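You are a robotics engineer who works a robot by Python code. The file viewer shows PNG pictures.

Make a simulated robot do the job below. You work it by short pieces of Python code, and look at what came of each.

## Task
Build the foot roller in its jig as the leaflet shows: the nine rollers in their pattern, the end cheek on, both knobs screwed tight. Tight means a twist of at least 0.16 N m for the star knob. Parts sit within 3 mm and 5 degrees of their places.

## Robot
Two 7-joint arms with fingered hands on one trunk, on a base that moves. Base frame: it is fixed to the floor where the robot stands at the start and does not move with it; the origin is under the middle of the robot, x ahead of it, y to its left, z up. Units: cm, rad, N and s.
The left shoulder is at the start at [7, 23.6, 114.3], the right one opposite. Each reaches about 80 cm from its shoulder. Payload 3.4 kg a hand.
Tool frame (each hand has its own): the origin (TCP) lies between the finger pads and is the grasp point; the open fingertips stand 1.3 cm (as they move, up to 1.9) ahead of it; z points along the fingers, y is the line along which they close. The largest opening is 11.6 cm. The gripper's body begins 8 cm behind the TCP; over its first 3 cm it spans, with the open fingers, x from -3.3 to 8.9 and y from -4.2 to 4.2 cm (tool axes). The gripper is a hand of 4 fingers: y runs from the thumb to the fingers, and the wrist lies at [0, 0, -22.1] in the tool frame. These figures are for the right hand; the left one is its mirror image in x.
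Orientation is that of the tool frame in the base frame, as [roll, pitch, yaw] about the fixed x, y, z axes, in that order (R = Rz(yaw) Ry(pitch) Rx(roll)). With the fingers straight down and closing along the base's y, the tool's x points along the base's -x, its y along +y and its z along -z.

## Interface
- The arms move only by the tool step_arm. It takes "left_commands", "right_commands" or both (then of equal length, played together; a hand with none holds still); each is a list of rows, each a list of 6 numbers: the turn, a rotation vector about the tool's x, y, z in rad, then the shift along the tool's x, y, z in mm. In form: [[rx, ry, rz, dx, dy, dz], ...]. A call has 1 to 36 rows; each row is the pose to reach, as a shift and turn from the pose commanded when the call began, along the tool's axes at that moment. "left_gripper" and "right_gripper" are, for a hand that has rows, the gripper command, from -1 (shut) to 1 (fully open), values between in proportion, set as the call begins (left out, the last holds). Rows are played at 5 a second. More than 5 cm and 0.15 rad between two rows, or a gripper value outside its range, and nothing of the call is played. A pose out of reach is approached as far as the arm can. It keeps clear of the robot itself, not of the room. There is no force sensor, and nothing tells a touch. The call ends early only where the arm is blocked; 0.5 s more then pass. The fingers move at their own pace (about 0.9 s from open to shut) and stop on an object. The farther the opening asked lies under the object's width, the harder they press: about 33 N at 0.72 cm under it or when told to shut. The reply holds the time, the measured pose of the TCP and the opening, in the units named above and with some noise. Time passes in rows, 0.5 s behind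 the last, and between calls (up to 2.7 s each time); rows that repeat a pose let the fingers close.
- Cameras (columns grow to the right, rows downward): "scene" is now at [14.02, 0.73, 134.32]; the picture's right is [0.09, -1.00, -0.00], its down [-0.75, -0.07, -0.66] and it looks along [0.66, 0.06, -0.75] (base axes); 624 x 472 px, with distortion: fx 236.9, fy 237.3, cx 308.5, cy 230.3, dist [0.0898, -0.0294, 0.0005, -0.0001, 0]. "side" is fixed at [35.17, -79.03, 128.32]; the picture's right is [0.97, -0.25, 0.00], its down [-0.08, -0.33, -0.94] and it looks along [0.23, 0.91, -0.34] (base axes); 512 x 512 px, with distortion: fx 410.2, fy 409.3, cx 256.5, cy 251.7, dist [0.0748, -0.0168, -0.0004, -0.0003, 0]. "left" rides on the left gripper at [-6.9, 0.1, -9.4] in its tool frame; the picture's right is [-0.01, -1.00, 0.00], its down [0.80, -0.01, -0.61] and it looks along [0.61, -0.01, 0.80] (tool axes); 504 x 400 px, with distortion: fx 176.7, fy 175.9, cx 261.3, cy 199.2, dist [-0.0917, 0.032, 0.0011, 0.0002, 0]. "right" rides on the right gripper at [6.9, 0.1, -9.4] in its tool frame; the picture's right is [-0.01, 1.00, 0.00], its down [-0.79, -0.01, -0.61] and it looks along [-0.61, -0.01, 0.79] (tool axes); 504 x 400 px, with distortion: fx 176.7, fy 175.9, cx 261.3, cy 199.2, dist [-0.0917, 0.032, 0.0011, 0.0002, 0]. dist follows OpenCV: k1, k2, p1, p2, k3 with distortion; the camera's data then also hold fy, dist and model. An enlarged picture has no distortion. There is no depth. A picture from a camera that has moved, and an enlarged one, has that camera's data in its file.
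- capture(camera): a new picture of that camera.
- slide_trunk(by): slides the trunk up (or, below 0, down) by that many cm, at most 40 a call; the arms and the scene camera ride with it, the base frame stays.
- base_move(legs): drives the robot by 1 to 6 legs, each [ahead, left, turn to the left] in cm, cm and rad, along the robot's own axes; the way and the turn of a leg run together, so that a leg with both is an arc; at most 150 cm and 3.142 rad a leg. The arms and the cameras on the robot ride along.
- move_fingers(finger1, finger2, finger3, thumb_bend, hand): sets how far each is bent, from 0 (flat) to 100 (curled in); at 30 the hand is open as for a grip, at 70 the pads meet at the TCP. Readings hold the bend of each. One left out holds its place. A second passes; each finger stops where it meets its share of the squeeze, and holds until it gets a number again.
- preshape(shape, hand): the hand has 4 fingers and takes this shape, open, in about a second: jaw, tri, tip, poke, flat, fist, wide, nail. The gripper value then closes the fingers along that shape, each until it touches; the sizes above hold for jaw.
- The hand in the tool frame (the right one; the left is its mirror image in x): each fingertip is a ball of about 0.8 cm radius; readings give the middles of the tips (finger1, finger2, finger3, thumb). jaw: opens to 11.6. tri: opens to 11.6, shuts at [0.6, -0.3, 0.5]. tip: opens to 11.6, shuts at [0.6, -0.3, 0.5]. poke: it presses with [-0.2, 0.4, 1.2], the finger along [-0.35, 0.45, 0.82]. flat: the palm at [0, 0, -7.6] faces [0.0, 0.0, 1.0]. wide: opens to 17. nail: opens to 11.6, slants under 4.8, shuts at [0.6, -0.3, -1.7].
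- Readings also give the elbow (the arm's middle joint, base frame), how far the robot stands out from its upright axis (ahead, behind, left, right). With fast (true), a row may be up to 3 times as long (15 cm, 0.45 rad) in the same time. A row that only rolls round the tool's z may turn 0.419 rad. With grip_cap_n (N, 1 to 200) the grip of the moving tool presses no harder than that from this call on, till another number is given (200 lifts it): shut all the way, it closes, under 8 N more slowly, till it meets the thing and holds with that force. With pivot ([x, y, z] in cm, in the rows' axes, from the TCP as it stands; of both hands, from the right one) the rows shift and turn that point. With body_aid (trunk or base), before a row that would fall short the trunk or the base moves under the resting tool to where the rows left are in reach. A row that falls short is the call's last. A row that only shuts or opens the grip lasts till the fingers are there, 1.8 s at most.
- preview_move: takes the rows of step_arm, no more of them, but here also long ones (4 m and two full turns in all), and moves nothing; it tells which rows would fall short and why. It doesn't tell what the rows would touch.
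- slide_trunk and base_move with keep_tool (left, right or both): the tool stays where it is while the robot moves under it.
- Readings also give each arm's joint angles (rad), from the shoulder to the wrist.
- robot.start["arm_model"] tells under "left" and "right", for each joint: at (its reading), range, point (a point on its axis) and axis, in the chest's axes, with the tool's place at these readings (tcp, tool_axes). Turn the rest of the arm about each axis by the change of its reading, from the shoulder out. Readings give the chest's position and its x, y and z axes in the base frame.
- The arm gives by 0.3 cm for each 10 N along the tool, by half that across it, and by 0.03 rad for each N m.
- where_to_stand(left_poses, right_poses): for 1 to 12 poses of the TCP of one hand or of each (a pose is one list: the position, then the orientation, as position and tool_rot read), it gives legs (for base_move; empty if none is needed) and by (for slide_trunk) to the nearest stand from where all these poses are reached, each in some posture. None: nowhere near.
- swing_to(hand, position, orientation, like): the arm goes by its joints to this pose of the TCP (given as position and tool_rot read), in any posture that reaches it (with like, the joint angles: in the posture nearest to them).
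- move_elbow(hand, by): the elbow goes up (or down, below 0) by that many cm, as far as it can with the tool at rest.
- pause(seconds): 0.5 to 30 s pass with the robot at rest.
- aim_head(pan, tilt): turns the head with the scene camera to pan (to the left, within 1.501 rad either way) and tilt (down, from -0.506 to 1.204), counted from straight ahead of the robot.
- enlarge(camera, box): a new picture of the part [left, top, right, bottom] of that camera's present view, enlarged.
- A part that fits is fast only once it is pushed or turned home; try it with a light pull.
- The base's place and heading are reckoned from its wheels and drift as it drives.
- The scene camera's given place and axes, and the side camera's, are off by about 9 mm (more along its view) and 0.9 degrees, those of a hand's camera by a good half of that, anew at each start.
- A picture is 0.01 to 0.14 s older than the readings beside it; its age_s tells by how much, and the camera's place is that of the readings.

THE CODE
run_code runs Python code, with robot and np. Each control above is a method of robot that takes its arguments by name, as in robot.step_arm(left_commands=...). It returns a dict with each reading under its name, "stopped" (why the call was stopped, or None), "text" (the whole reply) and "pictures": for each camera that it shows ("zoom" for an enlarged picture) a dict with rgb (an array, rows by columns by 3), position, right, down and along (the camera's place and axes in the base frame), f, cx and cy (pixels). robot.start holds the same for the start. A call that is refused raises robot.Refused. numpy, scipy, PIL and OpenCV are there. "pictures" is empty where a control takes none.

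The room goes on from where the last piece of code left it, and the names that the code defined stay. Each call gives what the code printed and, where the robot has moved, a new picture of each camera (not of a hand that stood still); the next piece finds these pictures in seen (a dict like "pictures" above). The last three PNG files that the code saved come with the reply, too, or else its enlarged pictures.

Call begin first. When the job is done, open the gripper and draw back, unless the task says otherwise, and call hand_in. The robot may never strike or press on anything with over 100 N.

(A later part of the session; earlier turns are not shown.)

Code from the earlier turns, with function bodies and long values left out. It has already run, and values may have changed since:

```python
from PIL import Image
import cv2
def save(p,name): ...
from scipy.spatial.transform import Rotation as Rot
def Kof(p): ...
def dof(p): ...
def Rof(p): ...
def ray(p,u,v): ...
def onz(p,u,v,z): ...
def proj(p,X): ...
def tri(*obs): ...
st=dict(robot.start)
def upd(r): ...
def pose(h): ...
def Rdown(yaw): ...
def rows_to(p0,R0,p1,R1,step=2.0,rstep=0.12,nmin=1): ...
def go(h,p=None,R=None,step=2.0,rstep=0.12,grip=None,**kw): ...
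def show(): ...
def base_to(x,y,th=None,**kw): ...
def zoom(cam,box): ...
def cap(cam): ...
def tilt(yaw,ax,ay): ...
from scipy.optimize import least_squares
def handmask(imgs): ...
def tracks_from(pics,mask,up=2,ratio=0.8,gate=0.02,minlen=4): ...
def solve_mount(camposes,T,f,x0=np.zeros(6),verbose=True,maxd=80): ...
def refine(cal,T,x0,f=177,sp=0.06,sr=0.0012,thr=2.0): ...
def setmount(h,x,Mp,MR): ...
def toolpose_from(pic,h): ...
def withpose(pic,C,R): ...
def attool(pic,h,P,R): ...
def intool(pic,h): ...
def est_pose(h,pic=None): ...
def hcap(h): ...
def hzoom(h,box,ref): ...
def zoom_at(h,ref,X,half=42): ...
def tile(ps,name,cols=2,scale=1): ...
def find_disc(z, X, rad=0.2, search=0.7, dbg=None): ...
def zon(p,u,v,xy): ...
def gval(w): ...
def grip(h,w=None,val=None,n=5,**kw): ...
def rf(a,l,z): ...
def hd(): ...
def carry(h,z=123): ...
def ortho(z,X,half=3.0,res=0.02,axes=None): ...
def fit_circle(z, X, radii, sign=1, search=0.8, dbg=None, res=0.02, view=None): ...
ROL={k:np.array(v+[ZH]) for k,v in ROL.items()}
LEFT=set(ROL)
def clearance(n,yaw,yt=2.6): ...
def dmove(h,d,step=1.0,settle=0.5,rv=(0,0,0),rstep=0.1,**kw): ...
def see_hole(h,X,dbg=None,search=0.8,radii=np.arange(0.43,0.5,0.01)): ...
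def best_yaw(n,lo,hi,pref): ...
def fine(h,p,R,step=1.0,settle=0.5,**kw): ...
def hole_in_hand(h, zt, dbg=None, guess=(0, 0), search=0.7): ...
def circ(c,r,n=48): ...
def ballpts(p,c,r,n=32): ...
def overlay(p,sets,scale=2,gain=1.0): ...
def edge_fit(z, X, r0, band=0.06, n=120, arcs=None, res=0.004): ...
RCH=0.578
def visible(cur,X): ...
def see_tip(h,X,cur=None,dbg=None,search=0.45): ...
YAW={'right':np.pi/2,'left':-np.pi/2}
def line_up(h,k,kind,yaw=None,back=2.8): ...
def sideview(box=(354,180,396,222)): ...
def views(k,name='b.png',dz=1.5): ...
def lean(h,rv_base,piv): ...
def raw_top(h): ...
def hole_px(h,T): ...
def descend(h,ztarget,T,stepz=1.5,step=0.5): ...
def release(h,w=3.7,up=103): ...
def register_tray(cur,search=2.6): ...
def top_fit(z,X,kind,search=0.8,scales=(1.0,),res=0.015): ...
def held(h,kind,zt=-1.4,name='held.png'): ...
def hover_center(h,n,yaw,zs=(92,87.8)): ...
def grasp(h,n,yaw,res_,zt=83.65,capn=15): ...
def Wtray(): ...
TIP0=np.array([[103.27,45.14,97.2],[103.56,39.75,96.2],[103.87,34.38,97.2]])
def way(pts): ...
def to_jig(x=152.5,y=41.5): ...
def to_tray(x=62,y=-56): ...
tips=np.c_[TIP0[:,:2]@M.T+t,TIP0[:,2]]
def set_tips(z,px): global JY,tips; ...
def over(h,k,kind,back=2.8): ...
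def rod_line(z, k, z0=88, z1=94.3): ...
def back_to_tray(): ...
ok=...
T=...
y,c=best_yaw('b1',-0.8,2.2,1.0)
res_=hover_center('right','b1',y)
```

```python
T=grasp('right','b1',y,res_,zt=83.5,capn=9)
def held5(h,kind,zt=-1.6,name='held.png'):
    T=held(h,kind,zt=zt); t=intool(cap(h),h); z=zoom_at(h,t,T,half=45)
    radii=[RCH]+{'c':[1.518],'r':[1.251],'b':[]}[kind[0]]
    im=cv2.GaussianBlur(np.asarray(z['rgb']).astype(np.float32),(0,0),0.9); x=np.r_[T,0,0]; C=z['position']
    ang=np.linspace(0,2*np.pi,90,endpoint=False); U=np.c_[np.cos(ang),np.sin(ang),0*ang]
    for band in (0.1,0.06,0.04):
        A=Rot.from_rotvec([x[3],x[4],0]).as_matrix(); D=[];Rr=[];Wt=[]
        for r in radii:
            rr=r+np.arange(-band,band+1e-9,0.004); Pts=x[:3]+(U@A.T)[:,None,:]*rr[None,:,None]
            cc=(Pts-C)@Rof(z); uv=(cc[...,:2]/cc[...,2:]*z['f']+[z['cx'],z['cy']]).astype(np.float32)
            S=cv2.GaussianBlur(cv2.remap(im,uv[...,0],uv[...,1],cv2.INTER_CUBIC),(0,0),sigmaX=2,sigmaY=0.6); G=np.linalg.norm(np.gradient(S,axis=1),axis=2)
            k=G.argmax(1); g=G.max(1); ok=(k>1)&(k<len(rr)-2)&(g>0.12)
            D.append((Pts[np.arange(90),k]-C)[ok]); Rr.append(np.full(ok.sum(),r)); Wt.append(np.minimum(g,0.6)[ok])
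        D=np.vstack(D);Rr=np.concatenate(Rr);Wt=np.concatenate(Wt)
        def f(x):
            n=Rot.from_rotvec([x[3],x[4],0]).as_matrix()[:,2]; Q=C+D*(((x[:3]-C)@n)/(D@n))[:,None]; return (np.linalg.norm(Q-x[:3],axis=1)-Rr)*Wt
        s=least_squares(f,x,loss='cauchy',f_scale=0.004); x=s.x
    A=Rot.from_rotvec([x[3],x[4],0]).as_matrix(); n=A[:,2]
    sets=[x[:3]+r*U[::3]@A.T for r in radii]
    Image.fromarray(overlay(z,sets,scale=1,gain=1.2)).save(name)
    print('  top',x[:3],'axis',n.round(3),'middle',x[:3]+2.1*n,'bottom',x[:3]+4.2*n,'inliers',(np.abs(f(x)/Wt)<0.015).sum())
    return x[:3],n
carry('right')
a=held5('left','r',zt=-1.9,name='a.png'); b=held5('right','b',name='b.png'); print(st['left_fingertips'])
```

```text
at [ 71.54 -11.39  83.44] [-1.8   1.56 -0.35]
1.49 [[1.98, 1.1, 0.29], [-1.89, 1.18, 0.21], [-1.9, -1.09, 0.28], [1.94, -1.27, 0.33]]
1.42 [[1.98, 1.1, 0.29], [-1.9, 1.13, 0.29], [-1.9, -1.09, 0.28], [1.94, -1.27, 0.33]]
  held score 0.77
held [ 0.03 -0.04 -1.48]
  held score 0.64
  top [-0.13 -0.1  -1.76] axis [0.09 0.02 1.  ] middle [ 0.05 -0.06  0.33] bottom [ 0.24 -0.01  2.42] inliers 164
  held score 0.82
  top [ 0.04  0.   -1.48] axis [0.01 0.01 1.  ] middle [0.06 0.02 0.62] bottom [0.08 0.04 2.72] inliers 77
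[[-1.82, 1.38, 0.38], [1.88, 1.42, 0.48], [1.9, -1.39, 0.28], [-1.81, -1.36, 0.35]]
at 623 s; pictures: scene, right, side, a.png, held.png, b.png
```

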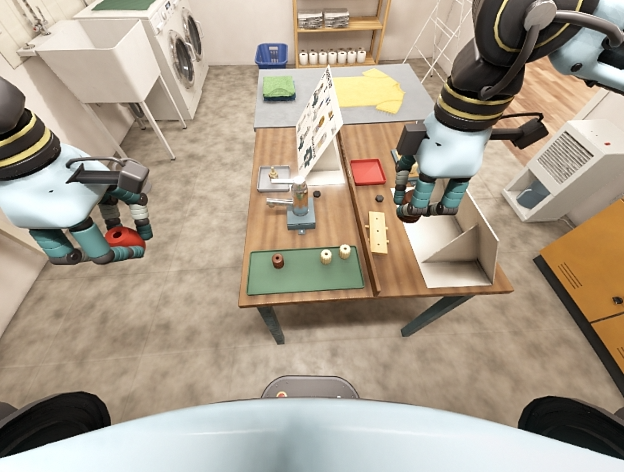

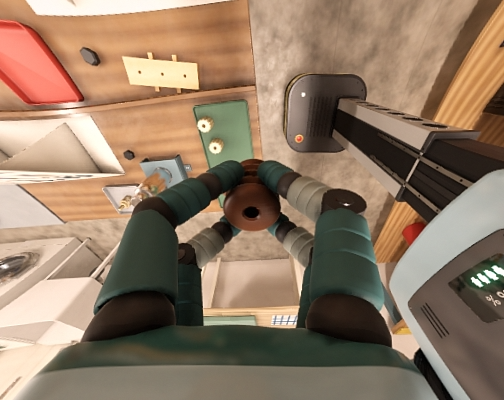

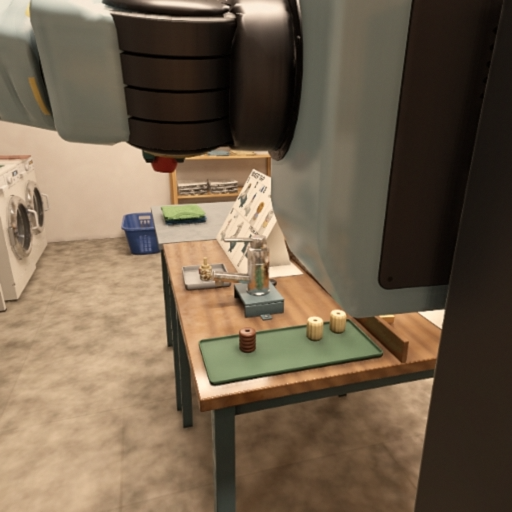

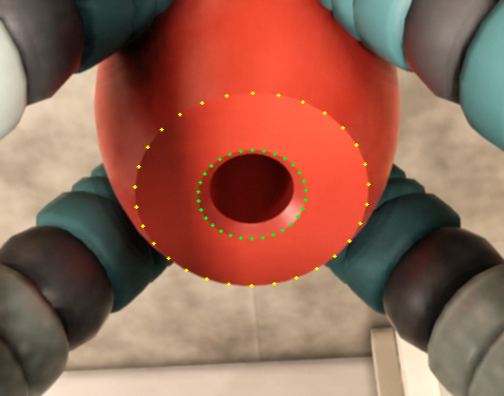

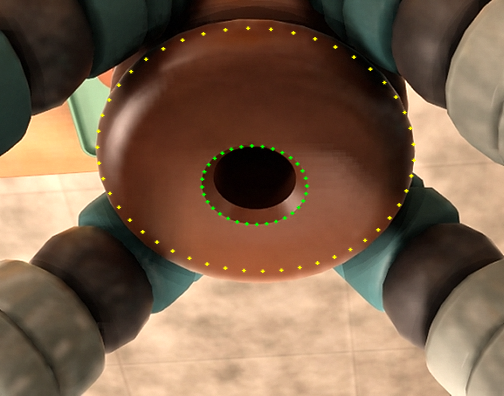

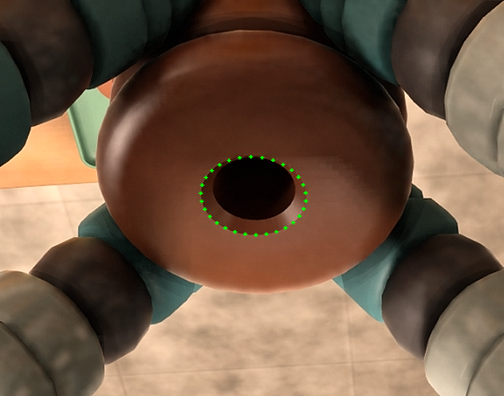

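```python
carry('left')
def arrive(h):
    global tips
    r=to_jig()
    M,t,th=Wtray(); tips=np.c_[TIP0[:,:2]@M.T+t+[0.6,0.3],TIP0[:,2]]
    if h=='left': r=go('right',rf(36,-25,122),step=3); r=go('left',[tips[1,0]+3,tips[1,1]-2,121],step=3)
    else: r=go('left',rf(33,24,123),step=3)
    r=go(h,[tips[1,0]+1.0,tips[1,1]-4.0,114],Rdown(np.pi/2+th+0.05-(np.pi if h=='left' else 0)),step=2.5); upd(robot.pause(seconds=0.5))
    cur=hcap(h); z=hzoom(h,[190,25,325,160],cur)
    Image.fromarray(overlay(z,[tips],scale=2)).save('a.png'); return z
z=arrive('left'); a=held5('left','r',zt=-1.9)
```

```text
[148.16, 42.02, -3.056]
  held score 0.77
  top [-0.15 -0.04 -1.77] axis [0.1  0.02 0.99] middle [0.07 0.   0.31] bottom [0.28 0.05 2.4 ] inliers 180
at 651 s; pictures: scene, right, left, side, a.png, held.png
```

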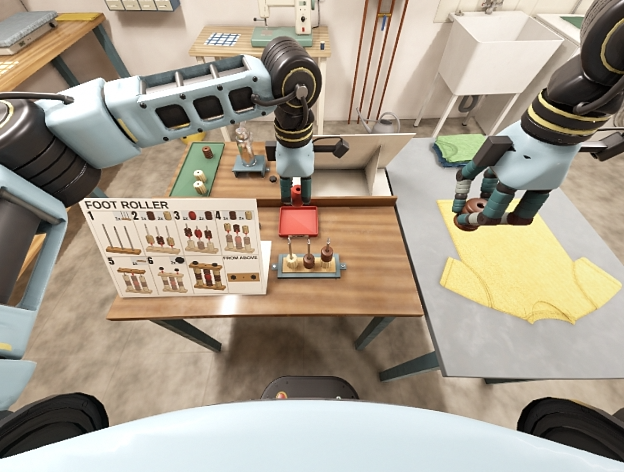

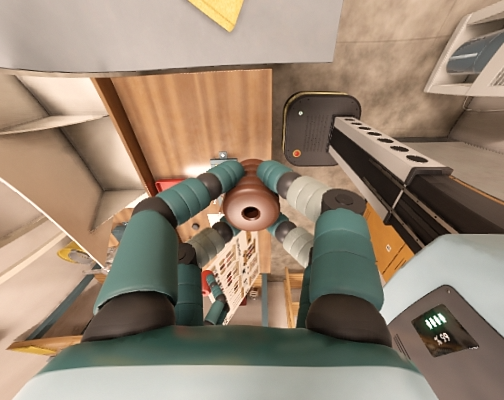

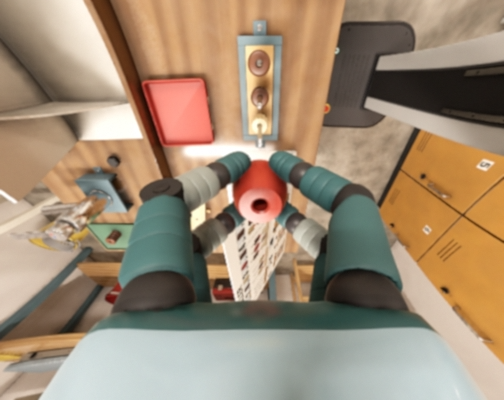

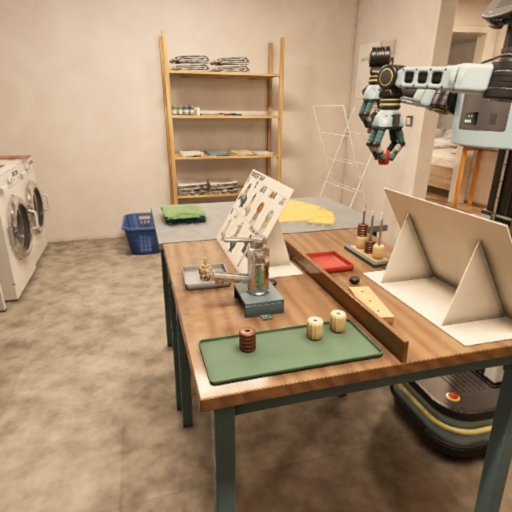

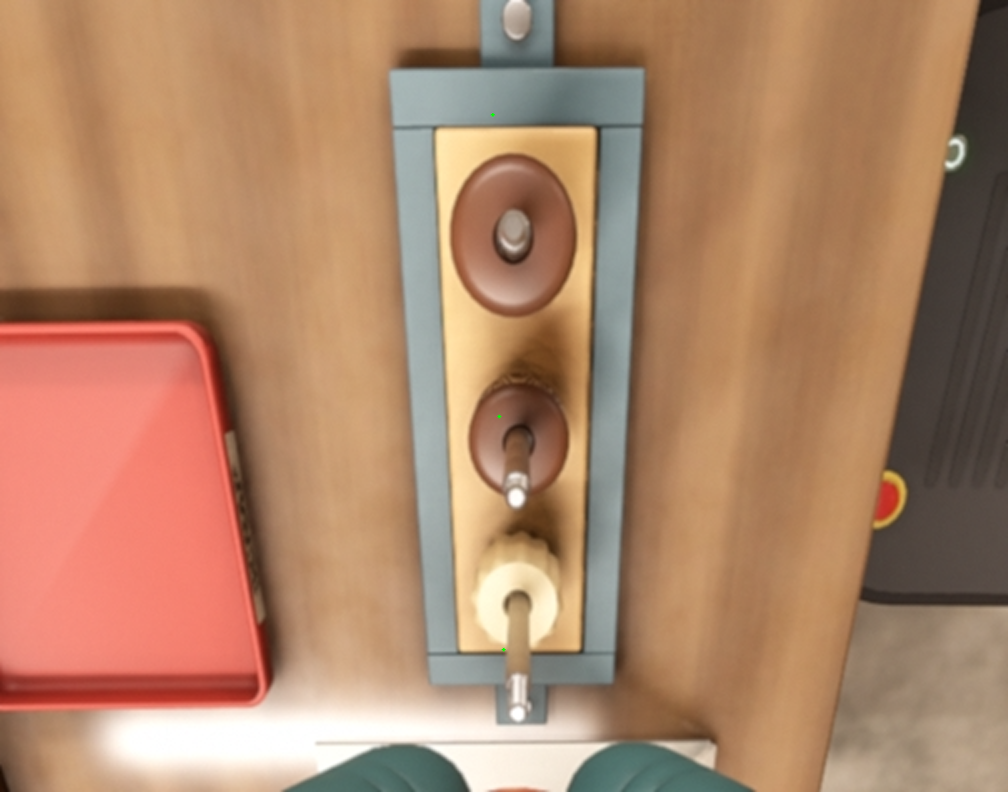

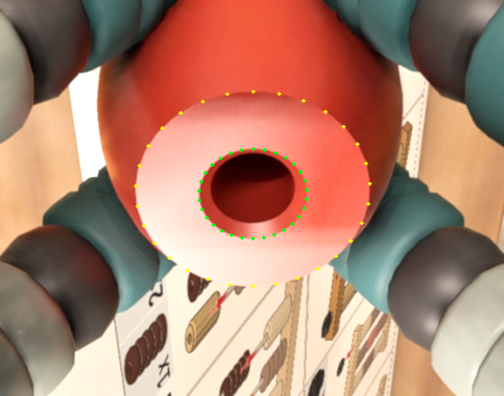

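```python
set_tips(z,[(513,226),(516,497),(517,713)])
def upright(R,n):
    ax=np.cross(n,[0,0,1.]); s=np.linalg.norm(ax); return R@Rot.from_rotvec(ax/max(s,1e-9)*np.arcsin(s)).as_matrix()
def over(h,k,kind,back=2.8,uselean=True):
    X=tips[k]; R=Rdown(YAW[h]); dbg=[]
    T,n=held5(h,kind)
    if not uselean or np.hypot(n[0],n[1])<0.012: n=np.array([0,0,1.])
    R=upright(R,n); bk=back*np.array([np.cos(JY),np.sin(JY)]); tgt=[X[0]-bk[0],X[1]-bk[1],101.6]
    if pose(h)[0][2]>115: go(h,[tgt[0],tgt[1]+3,113],R,step=2.5)
    r=go(h,tgt,R,step=1.5); upd(robot.pause(seconds=0.5)); r=fine(h,tgt,R)
    T,n2=held5(h,kind)
    if uselean and np.hypot(n2[0],n2[1])>0.012: n=n2
    Pt,rr,s,cur,z=see_tip(h,X,None,dbg); P,Rm=cur['tool']; print('tip',Pt,'vs',X,round(s,2),'roller axis',(Rm@n).round(3))
    tile([z,dbg[0],np.asarray(Image.open('held.png'))],'a.png',cols=3)
    d=Pt-(P+Rm@(T+4.2*n)); print('to go',d)
    if s>0.55 and np.linalg.norm(d[:2]-bk)<0.9:
        r=dmove(h,[d[0],d[1],0],step=1.0,settle=0); r=dmove(h,[0,0,d[2]+0.5],step=1.0); print(est_pose(h)[0]); views(k)
    else: print('NOT MOVED')
    return T
def views(k,name='b.png',dz=1.0):
    cx,cy=[(365,210),(373,214),(382,215)][k]
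    s1=zoom('side',[cx-14,cy-19,cx+16,cy+11]); X=tips[k]
    sc=cap('scene'); u,v=proj(sc,X+[0,0,dz]); s2=zoom('scene',[u-22,v-20,u+22,v+16])
    # draw the rod's own axis, extended upward
    try:
        o,s=rod_line(s2,k,z0=92.5); im=np.clip(np.asarray(s2['rgb'])*1.3,0,255).astype(np.uint8)
        for q in np.arange(91,104,0.4):
            u,v=proj(s2,[X[0],X[1],q]); cv2.circle(im,(int((u+o)*16),int(v*16)),18,(0,255,0),-1,cv2.LINE_AA,4)
        print('scene px/cm',round(s,1))
    except Exception as e: print(e); im=s2
    tile([s1,im],name); return s1,s2
T=over('left',1,'r')
```

```text
[[100.41  43.09  97.2 ]
 [100.95  37.69  96.2 ]
 [101.45  32.33  97.2 ]] 1.6663130472714593 10.808510846284069
  held score 0.76
  top [-0.14 -0.04 -1.77] axis [0.1  0.02 0.99] middle [0.07 0.   0.32] bottom [0.28 0.05 2.41] inliers 179
  held score 0.55
  top [-0.17 -0.01 -1.77] axis [0.11 0.01 0.99] middle [0.06 0.01 0.31] bottom [0.3  0.04 2.4 ] inliers 180
tip [101.    37.86  96.2 ] vs [100.95  37.69  96.2 ] 0.81 roller axis [ 0.01 -0.02 -1.  ]
to go [-0.21  3.1  -3.02]
[100.94  37.8   99.17]
scene px/cm 48.8
at 659 s; pictures: scene, left, side, held.png, a.png, b.png
```

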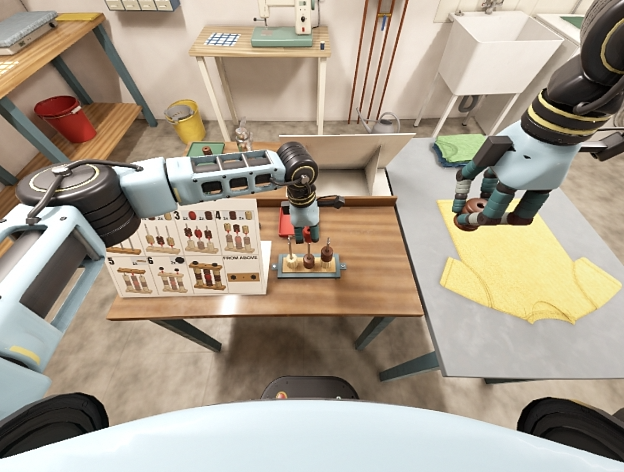

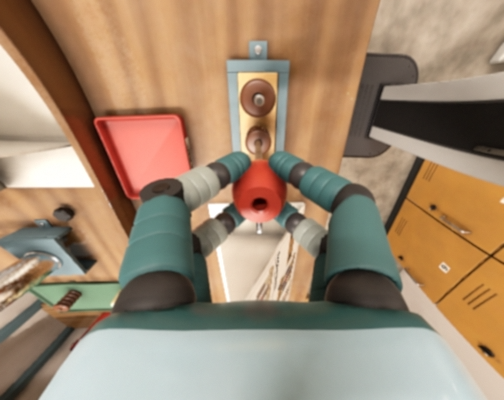

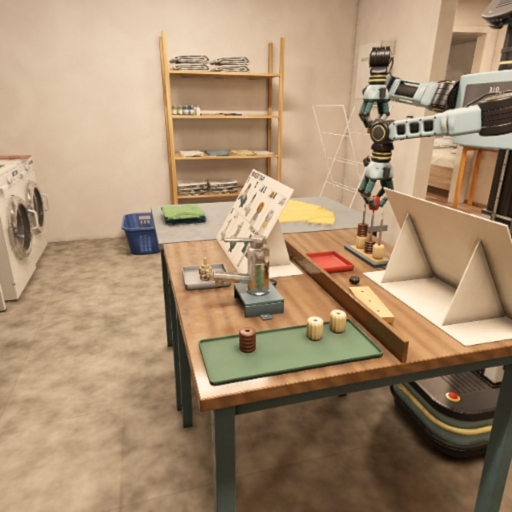

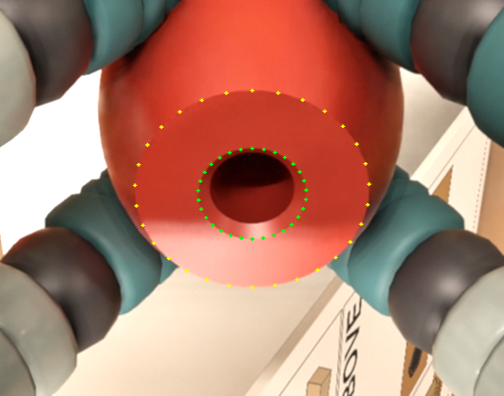

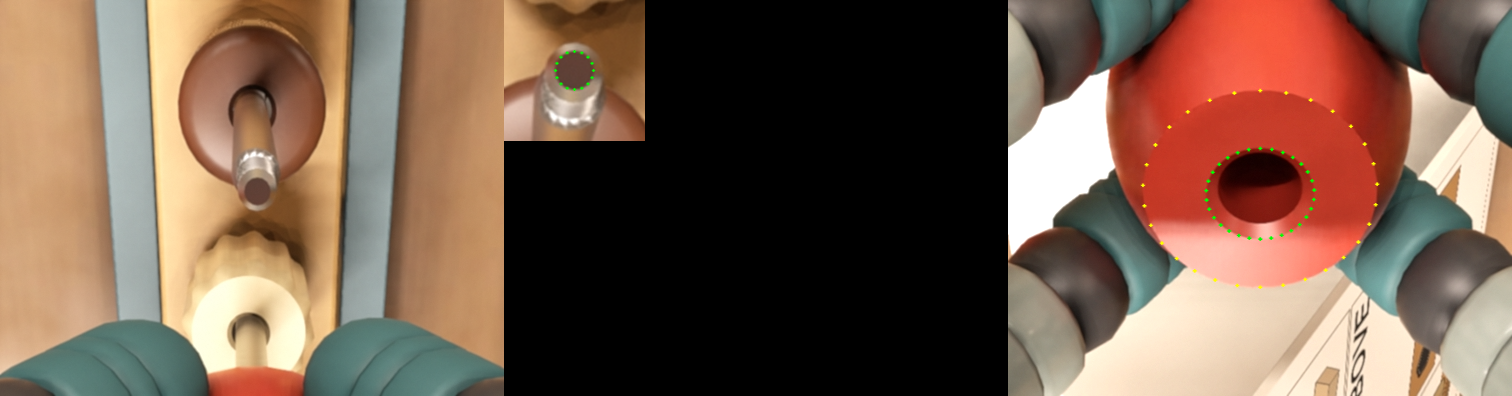

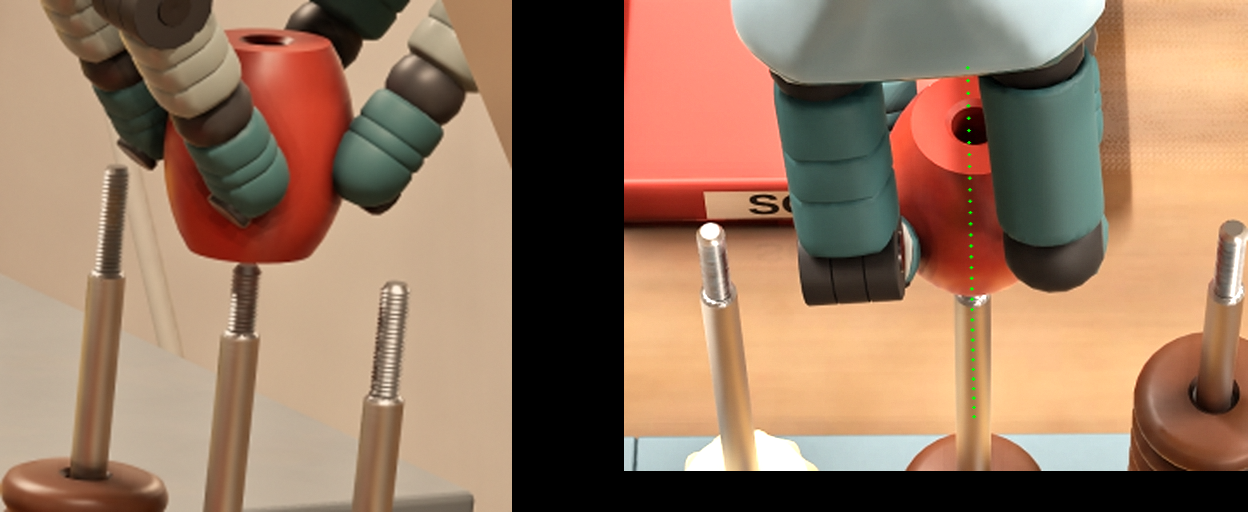

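```python
ok=descend('left',90.7,T); print(ok)
if ok:
    r=release('left',w=3.7,up=106)
    r=go('left',[103,40,120],Rdown(YAW['left']),step=2.5); r=go('left',rf(33,24,123),step=3)
    r=go('right',[104,40,118],Rdown(YAW['right']),step=2.5)
    T=over('right',2,'b',back=2.3)
```

```text
z 97.64 [100.89  37.8 ] short -0.03 hole shift [ 0.03 -0.  ] 0.49
z 96.21 [100.87  37.81] short 0.07 hole shift [0.02 0.  ] 0.44
z 94.60 [100.89  37.82] short -0.10 hole shift [ 0.02 -0.01] 0.39
z 93.17 [100.87  37.84] short 0.07 hole shift [-0.02 -0.02] 0.53
z 91.59 [100.95  37.78] short -0.08 hole shift [-0.04 -0.03] 0.56
z 90.87 [100.89  37.83] short 0.17 hole shift [-0.05 -0.04] 0.53
z 90.64 [100.93  37.84] short -0.06 hole shift [-0.05 -0.03] 0.53
True
  held score 0.95
  top [ 0.05 -0.03 -1.49] axis [0. 0. 1.] middle [ 0.05 -0.02  0.61] bottom [ 0.06 -0.02  2.71] inliers 90
  held score 0.9
  top [ 0.06 -0.03 -1.51] axis [0.01 0.01 1.  ] middle [ 0.08 -0.02  0.59] bottom [ 0.09 -0.01  2.69] inliers 87
tip [101.45  32.49  97.2 ] vs [101.45  32.33  97.2 ] 0.89 roller axis [ 0.01  0.   -1.  ]
to go [-0.16  2.34 -1.54]
[101.38  32.4  100.61]
scene px/cm 49.6
at 692 s; pictures: scene, right, left, side, held.png, a.png, b.png
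```

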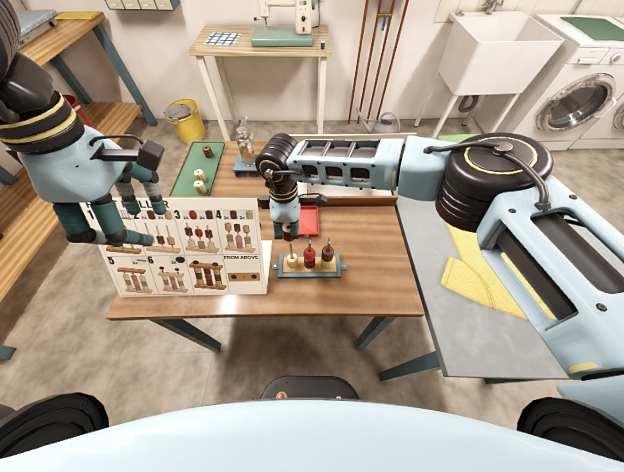

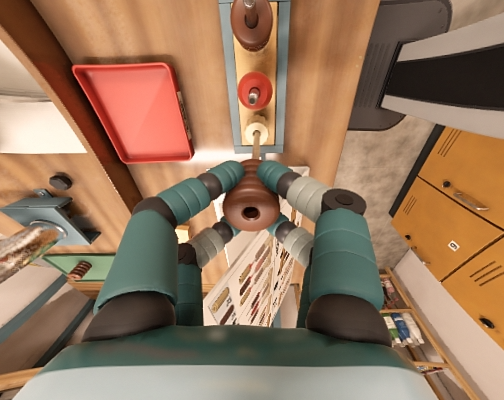

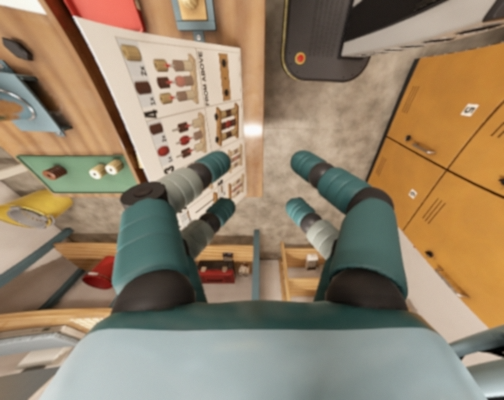

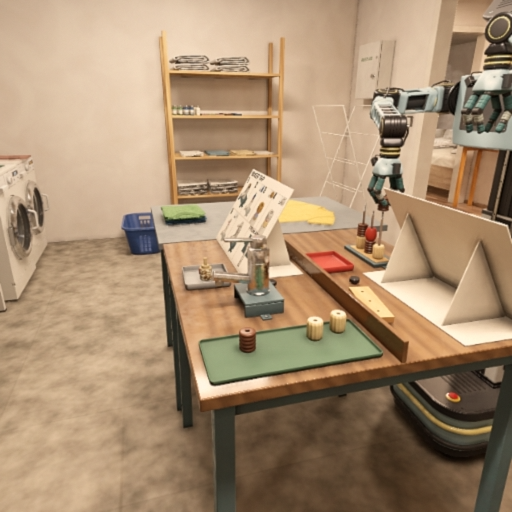

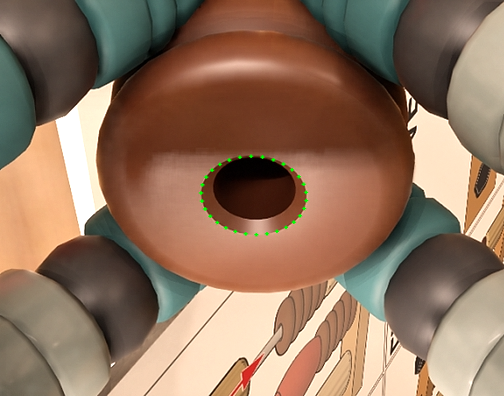

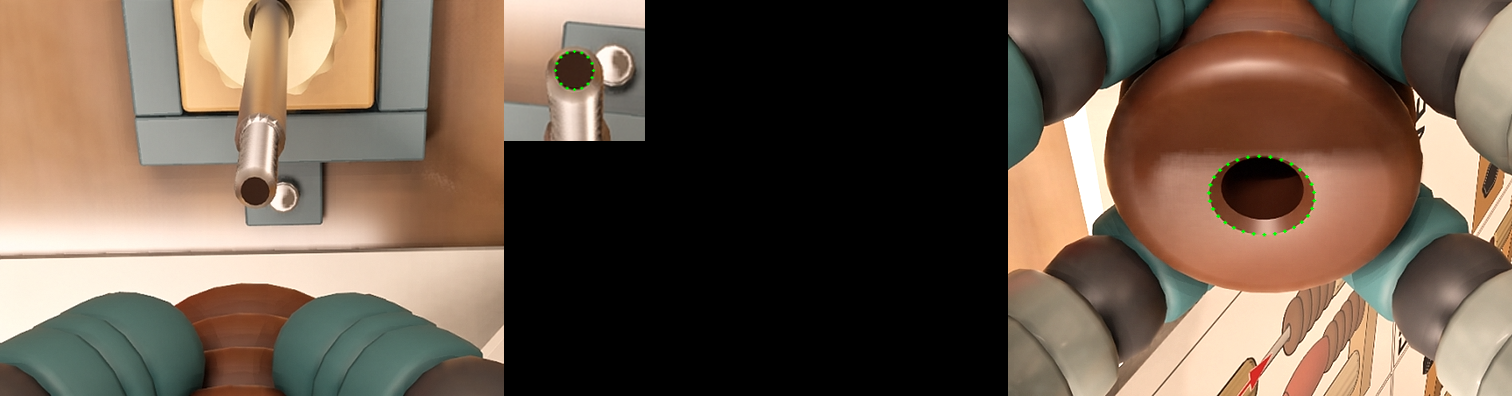

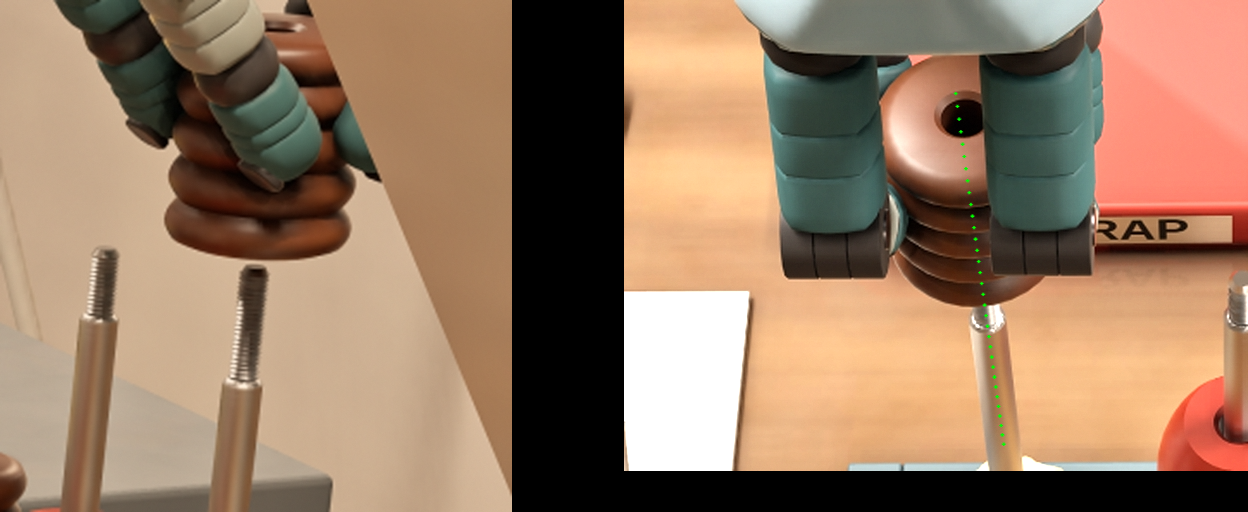

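```python
ok=descend('right',90.4,T); print(ok)
if ok:
    r=release('right',up=104)
    r=go('right',[104,43,118],Rdown(YAW['right']),step=2.5)
    ok=back_to_tray(); print(ok,LEFT)
```

```text
z 99.00 [101.44  32.53] short -0.11 hole shift [-0.01  0.01] 0.83
z 97.48 [101.56  32.49] short -0.02 hole shift [-0.01  0.01] 0.83
z 96.03 [101.45  32.5 ] short 0.04 hole shift [-0.02  0.02] 0.82
z 94.45 [101.53  32.46] short -0.08 hole shift [-0.01  0.03] 0.6
z 93.04 [101.45  32.43] short 0.09 hole shift [-0.01  0.03] 0.59
z 91.54 [101.35  32.42] short -0.00 hole shift [-0.01  0.03] 0.58
z 90.32 [101.46  32.43] short -0.08 hole shift [-0.01  0.03] 0.57
True
[62.74, -58.27, 1.621]
c1 [-0.08 -1.8   0.  ] 0.89
c2 [-0.02 -2.02  0.  ] 0.9
turn 0.03425888990897278 err 0.0066961456616563275
True {'c1', 'b3', 'c2'}
at 740 s; pictures: scene, right, left, side, c.png, reg.png
```

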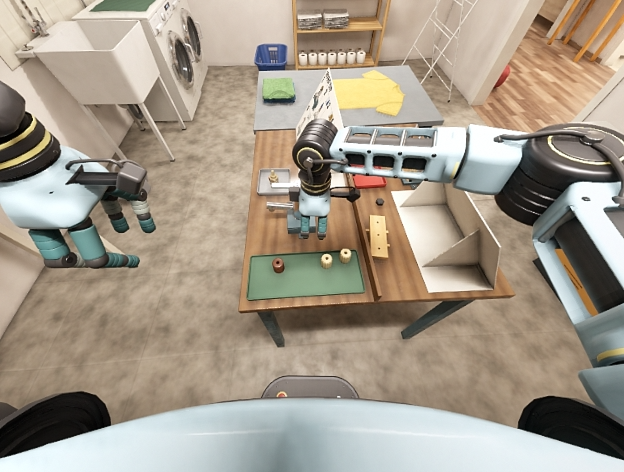

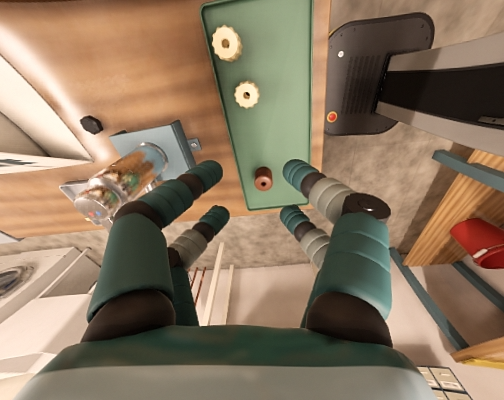

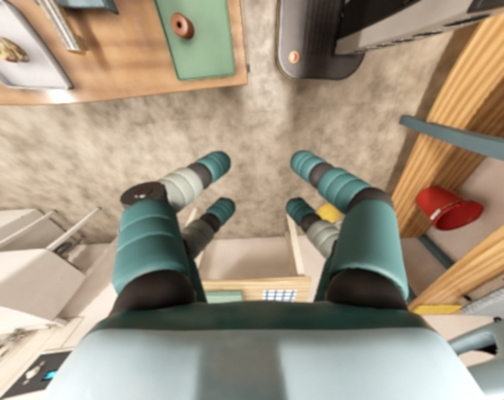

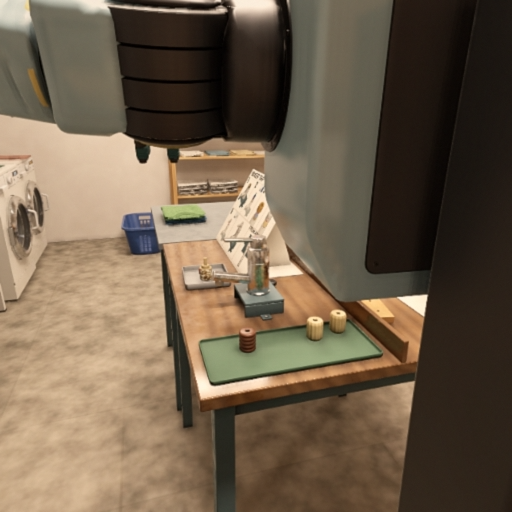

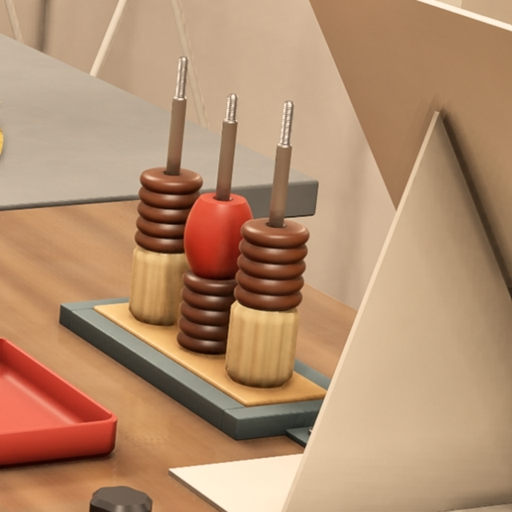

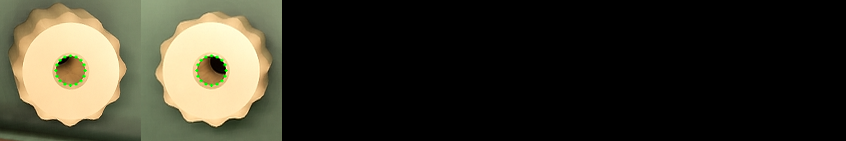

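```python
y,c=best_yaw('c1',-0.5,1.0,0.3); print(y,c)
res_=hover_center('right','c1',y); print(res_)
if res_ is not None and np.abs(res_[0][:2]).max()<0.5:
    T=grasp('right','c1',y,res_,zt=83.7,capn=12)
    carry('right'); r=go('right',rf(33,-24,123),step=3)
    y=np.pi+0.6
    r=go('left',[ROL['c2'][0]-3,ROL['c2'][1]-6,112],Rdown(y),step=3)
    res_=hover_center('left','c2',y); print(res_)
    if res_ is not None and np.abs(res_[0][:2]).max()<0.5: T=grasp('left','c2',y,res_,zt=83.7,capn=12)
show()
```

```text
0.3 2.34
hole [70.99 -7.81 84.8 ] 0.86 tool [70.77 -7.56 91.87] rot err [-1.82  0.67  5.39]
hole [71.01 -7.79 84.8 ] 0.81 tool [71.16 -7.82 87.8 ] rot err [-1.94 -0.59 -2.  ]
(array([-0.15,  0.03, -3.  ]), array([71.16, -7.82, 87.8 ]))
at [70.9  -7.82 83.69] [ 2.59  3.17 -4.39]
1.27 [[1.86, 1.06, 0.22], [-1.92, 1.19, 0.25], [-1.91, -1.0, 0.31], [2.0, -1.12, 0.32]]
1.23 [[1.86, 1.06, 0.22], [-1.92, 1.19, 0.25], [-1.98, -1.06, 0.36], [1.93, -1.16, 0.42]]
  held score 0.81
held [ 0.    0.04 -1.31]
hole [ 64.95 -10.2   84.8 ] 0.86 tool [ 64.79 -10.04  92.14] rot err [ 0.7   0.58 -2.91]
hole [ 64.95 -10.23  84.8 ] 0.79 tool [ 64.94 -10.24  87.77] rot err [ 0.35  1.07 -2.59]
(array([ 0.  ,  0.02, -2.97]), array([ 64.94, -10.24,  87.77]))
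at [ 64.99 -10.18  83.73] [ 0.86 -7.59  6.4 ]
0.79 [[-1.89, 1.02, 0.29], [2.0, 1.27, 0.39], [1.86, -1.23, 0.38], [-1.89, -0.73, 0.3]]
0.84 [[-1.96, 1.01, 0.27], [1.92, 1.29, 0.27], [1.86, -1.23, 0.38], [-1.94, -0.78, 0.28]]
  held score 0.7
held [ 0.04  0.   -1.1 ]
clock 777.2
left_position [65.03, -10.06, 91.82]
left_tool_rot [-3.14, 0.007, -2.549]
left_grip_width 0.84
left_joint angles [1.328, -0.014, -1.805, 1.086, -1.689, 1.248, -1.452]
left_elbow [40.48, -26.28, 123.8]
right_position [85.34, -24.19, 123.17]
right_tool_rot [3.14, 0.005, 0.052]
right_grip_width 1.26
right_joint angles [2.014, 1.257, -1.501, 2.278, -1.134, 1.841, 1.089]
right_elbow [110.36, -39.2, 135.63]
robot x, y, heading [62.74, -58.27, 1.621]
stands out [54.1, 26.3, 29.1, 55.3]
chest position [62.86, -58.28, 130.95]
trunk travel left (down, up) [-81.7, 12.3]
at 777 s; pictures: scene, right, left, side, dbg.png, held.png
```

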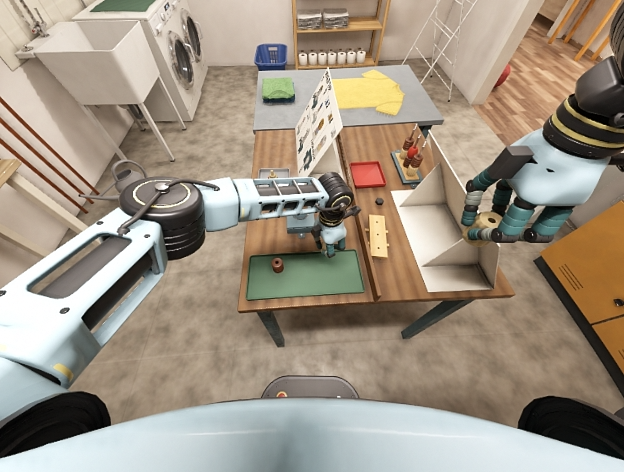

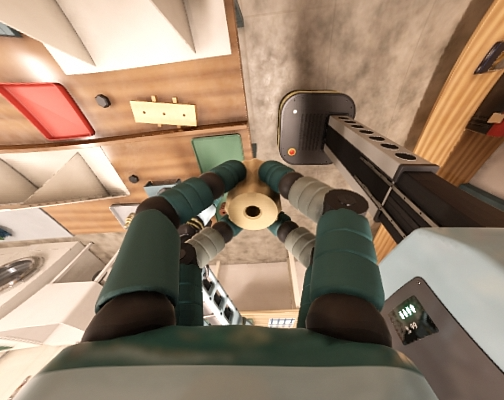

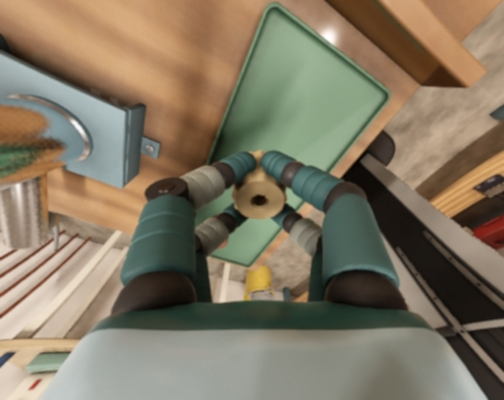

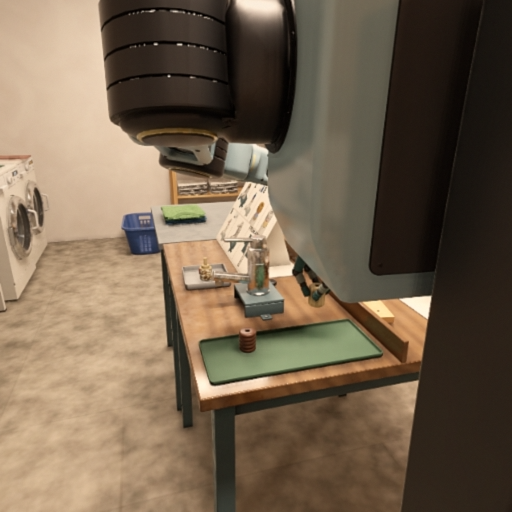

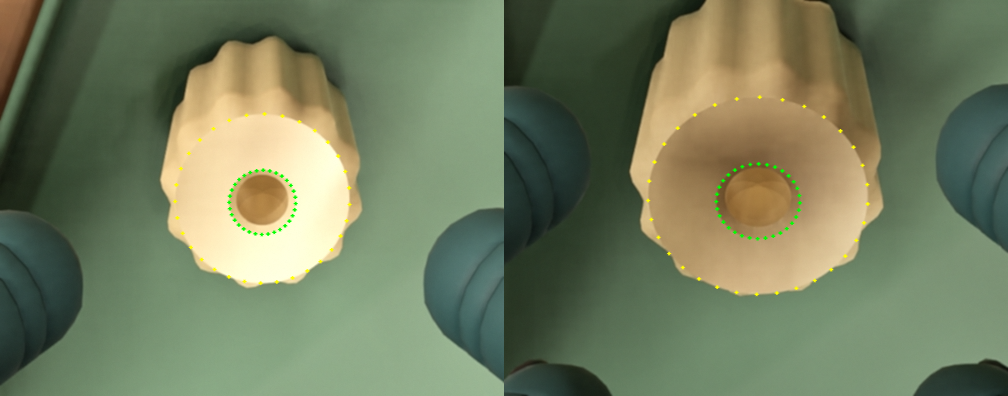

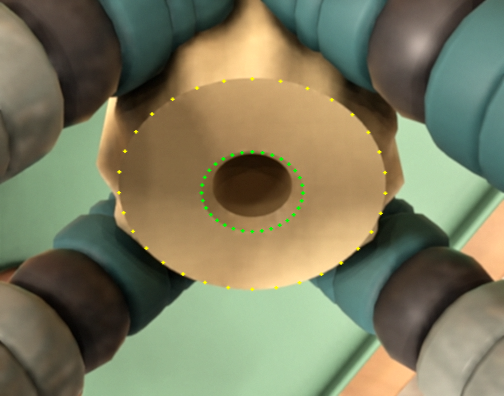

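```python
carry('left'); r=upd(robot.slide_trunk(by=-2)); carry('left'); carry('right')
z=arrive('right')
```

```text
[147.35, 43.76, -3.034]
at 812 s; pictures: scene, right, left, side, a.png
```

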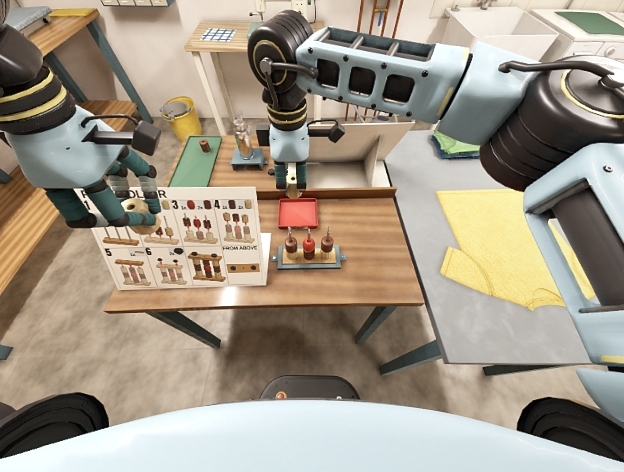

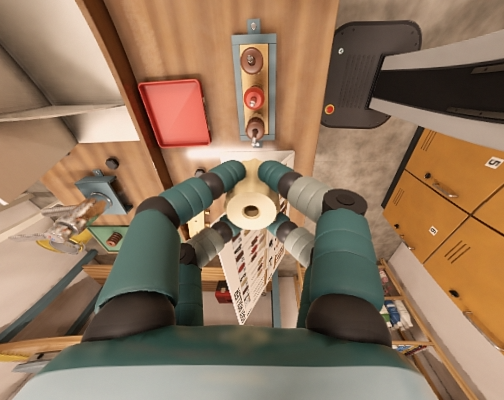

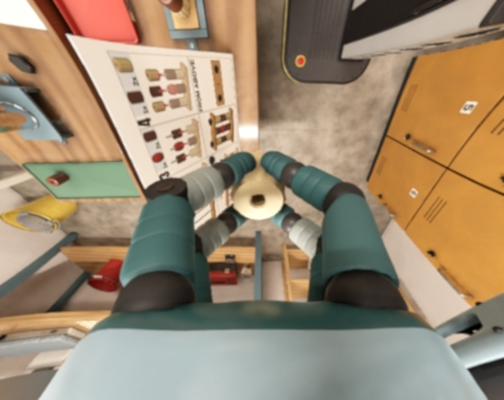

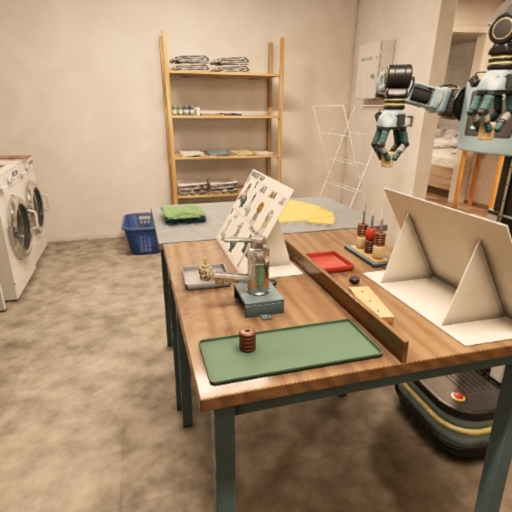

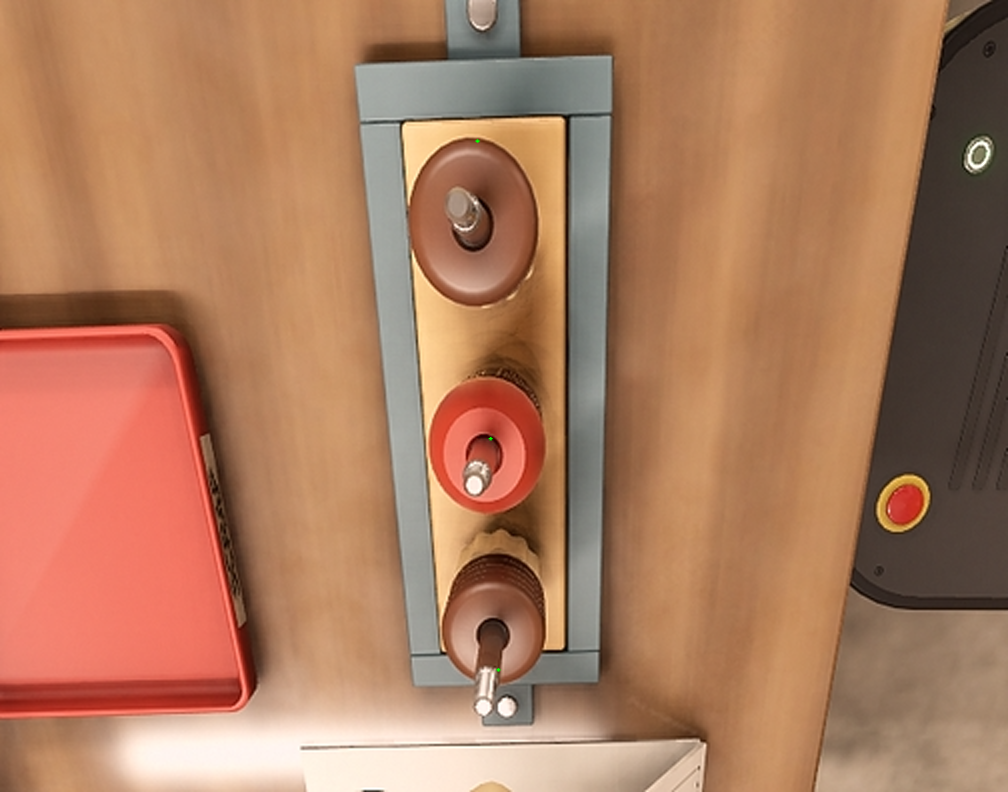

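```python
set_tips(z,[(458,203),(474,484),(483,707)])
T=over('right',2,'c',back=2.3)
```

```text
[[97.68 42.93 97.2 ]
 [98.39 37.54 96.2 ]
 [99.12 32.17 97.2 ]] 1.703676522377862 10.849879010783507
  held score 0.9
  top [ 0.01 -0.01 -1.31] axis [-0.01  0.01  1.  ] middle [-0.01  0.02  0.79] bottom [-0.03  0.05  2.89] inliers 158
  held score 0.88
  top [ 0.01  0.01 -1.34] axis [-0.01  0.01  1.  ] middle [-0.01  0.03  0.76] bottom [-0.02  0.06  2.86] inliers 156
tip [99.2 32.4 97.2] vs [99.12 32.17 97.2 ] 0.62 roller axis [-0.  0. -1.]
to go [-0.37  2.39 -1.47]
[ 99.18  32.25 100.48]
scene px/cm 49.9
at 819 s; pictures: scene, right, side, held.png, a.png, b.png
```

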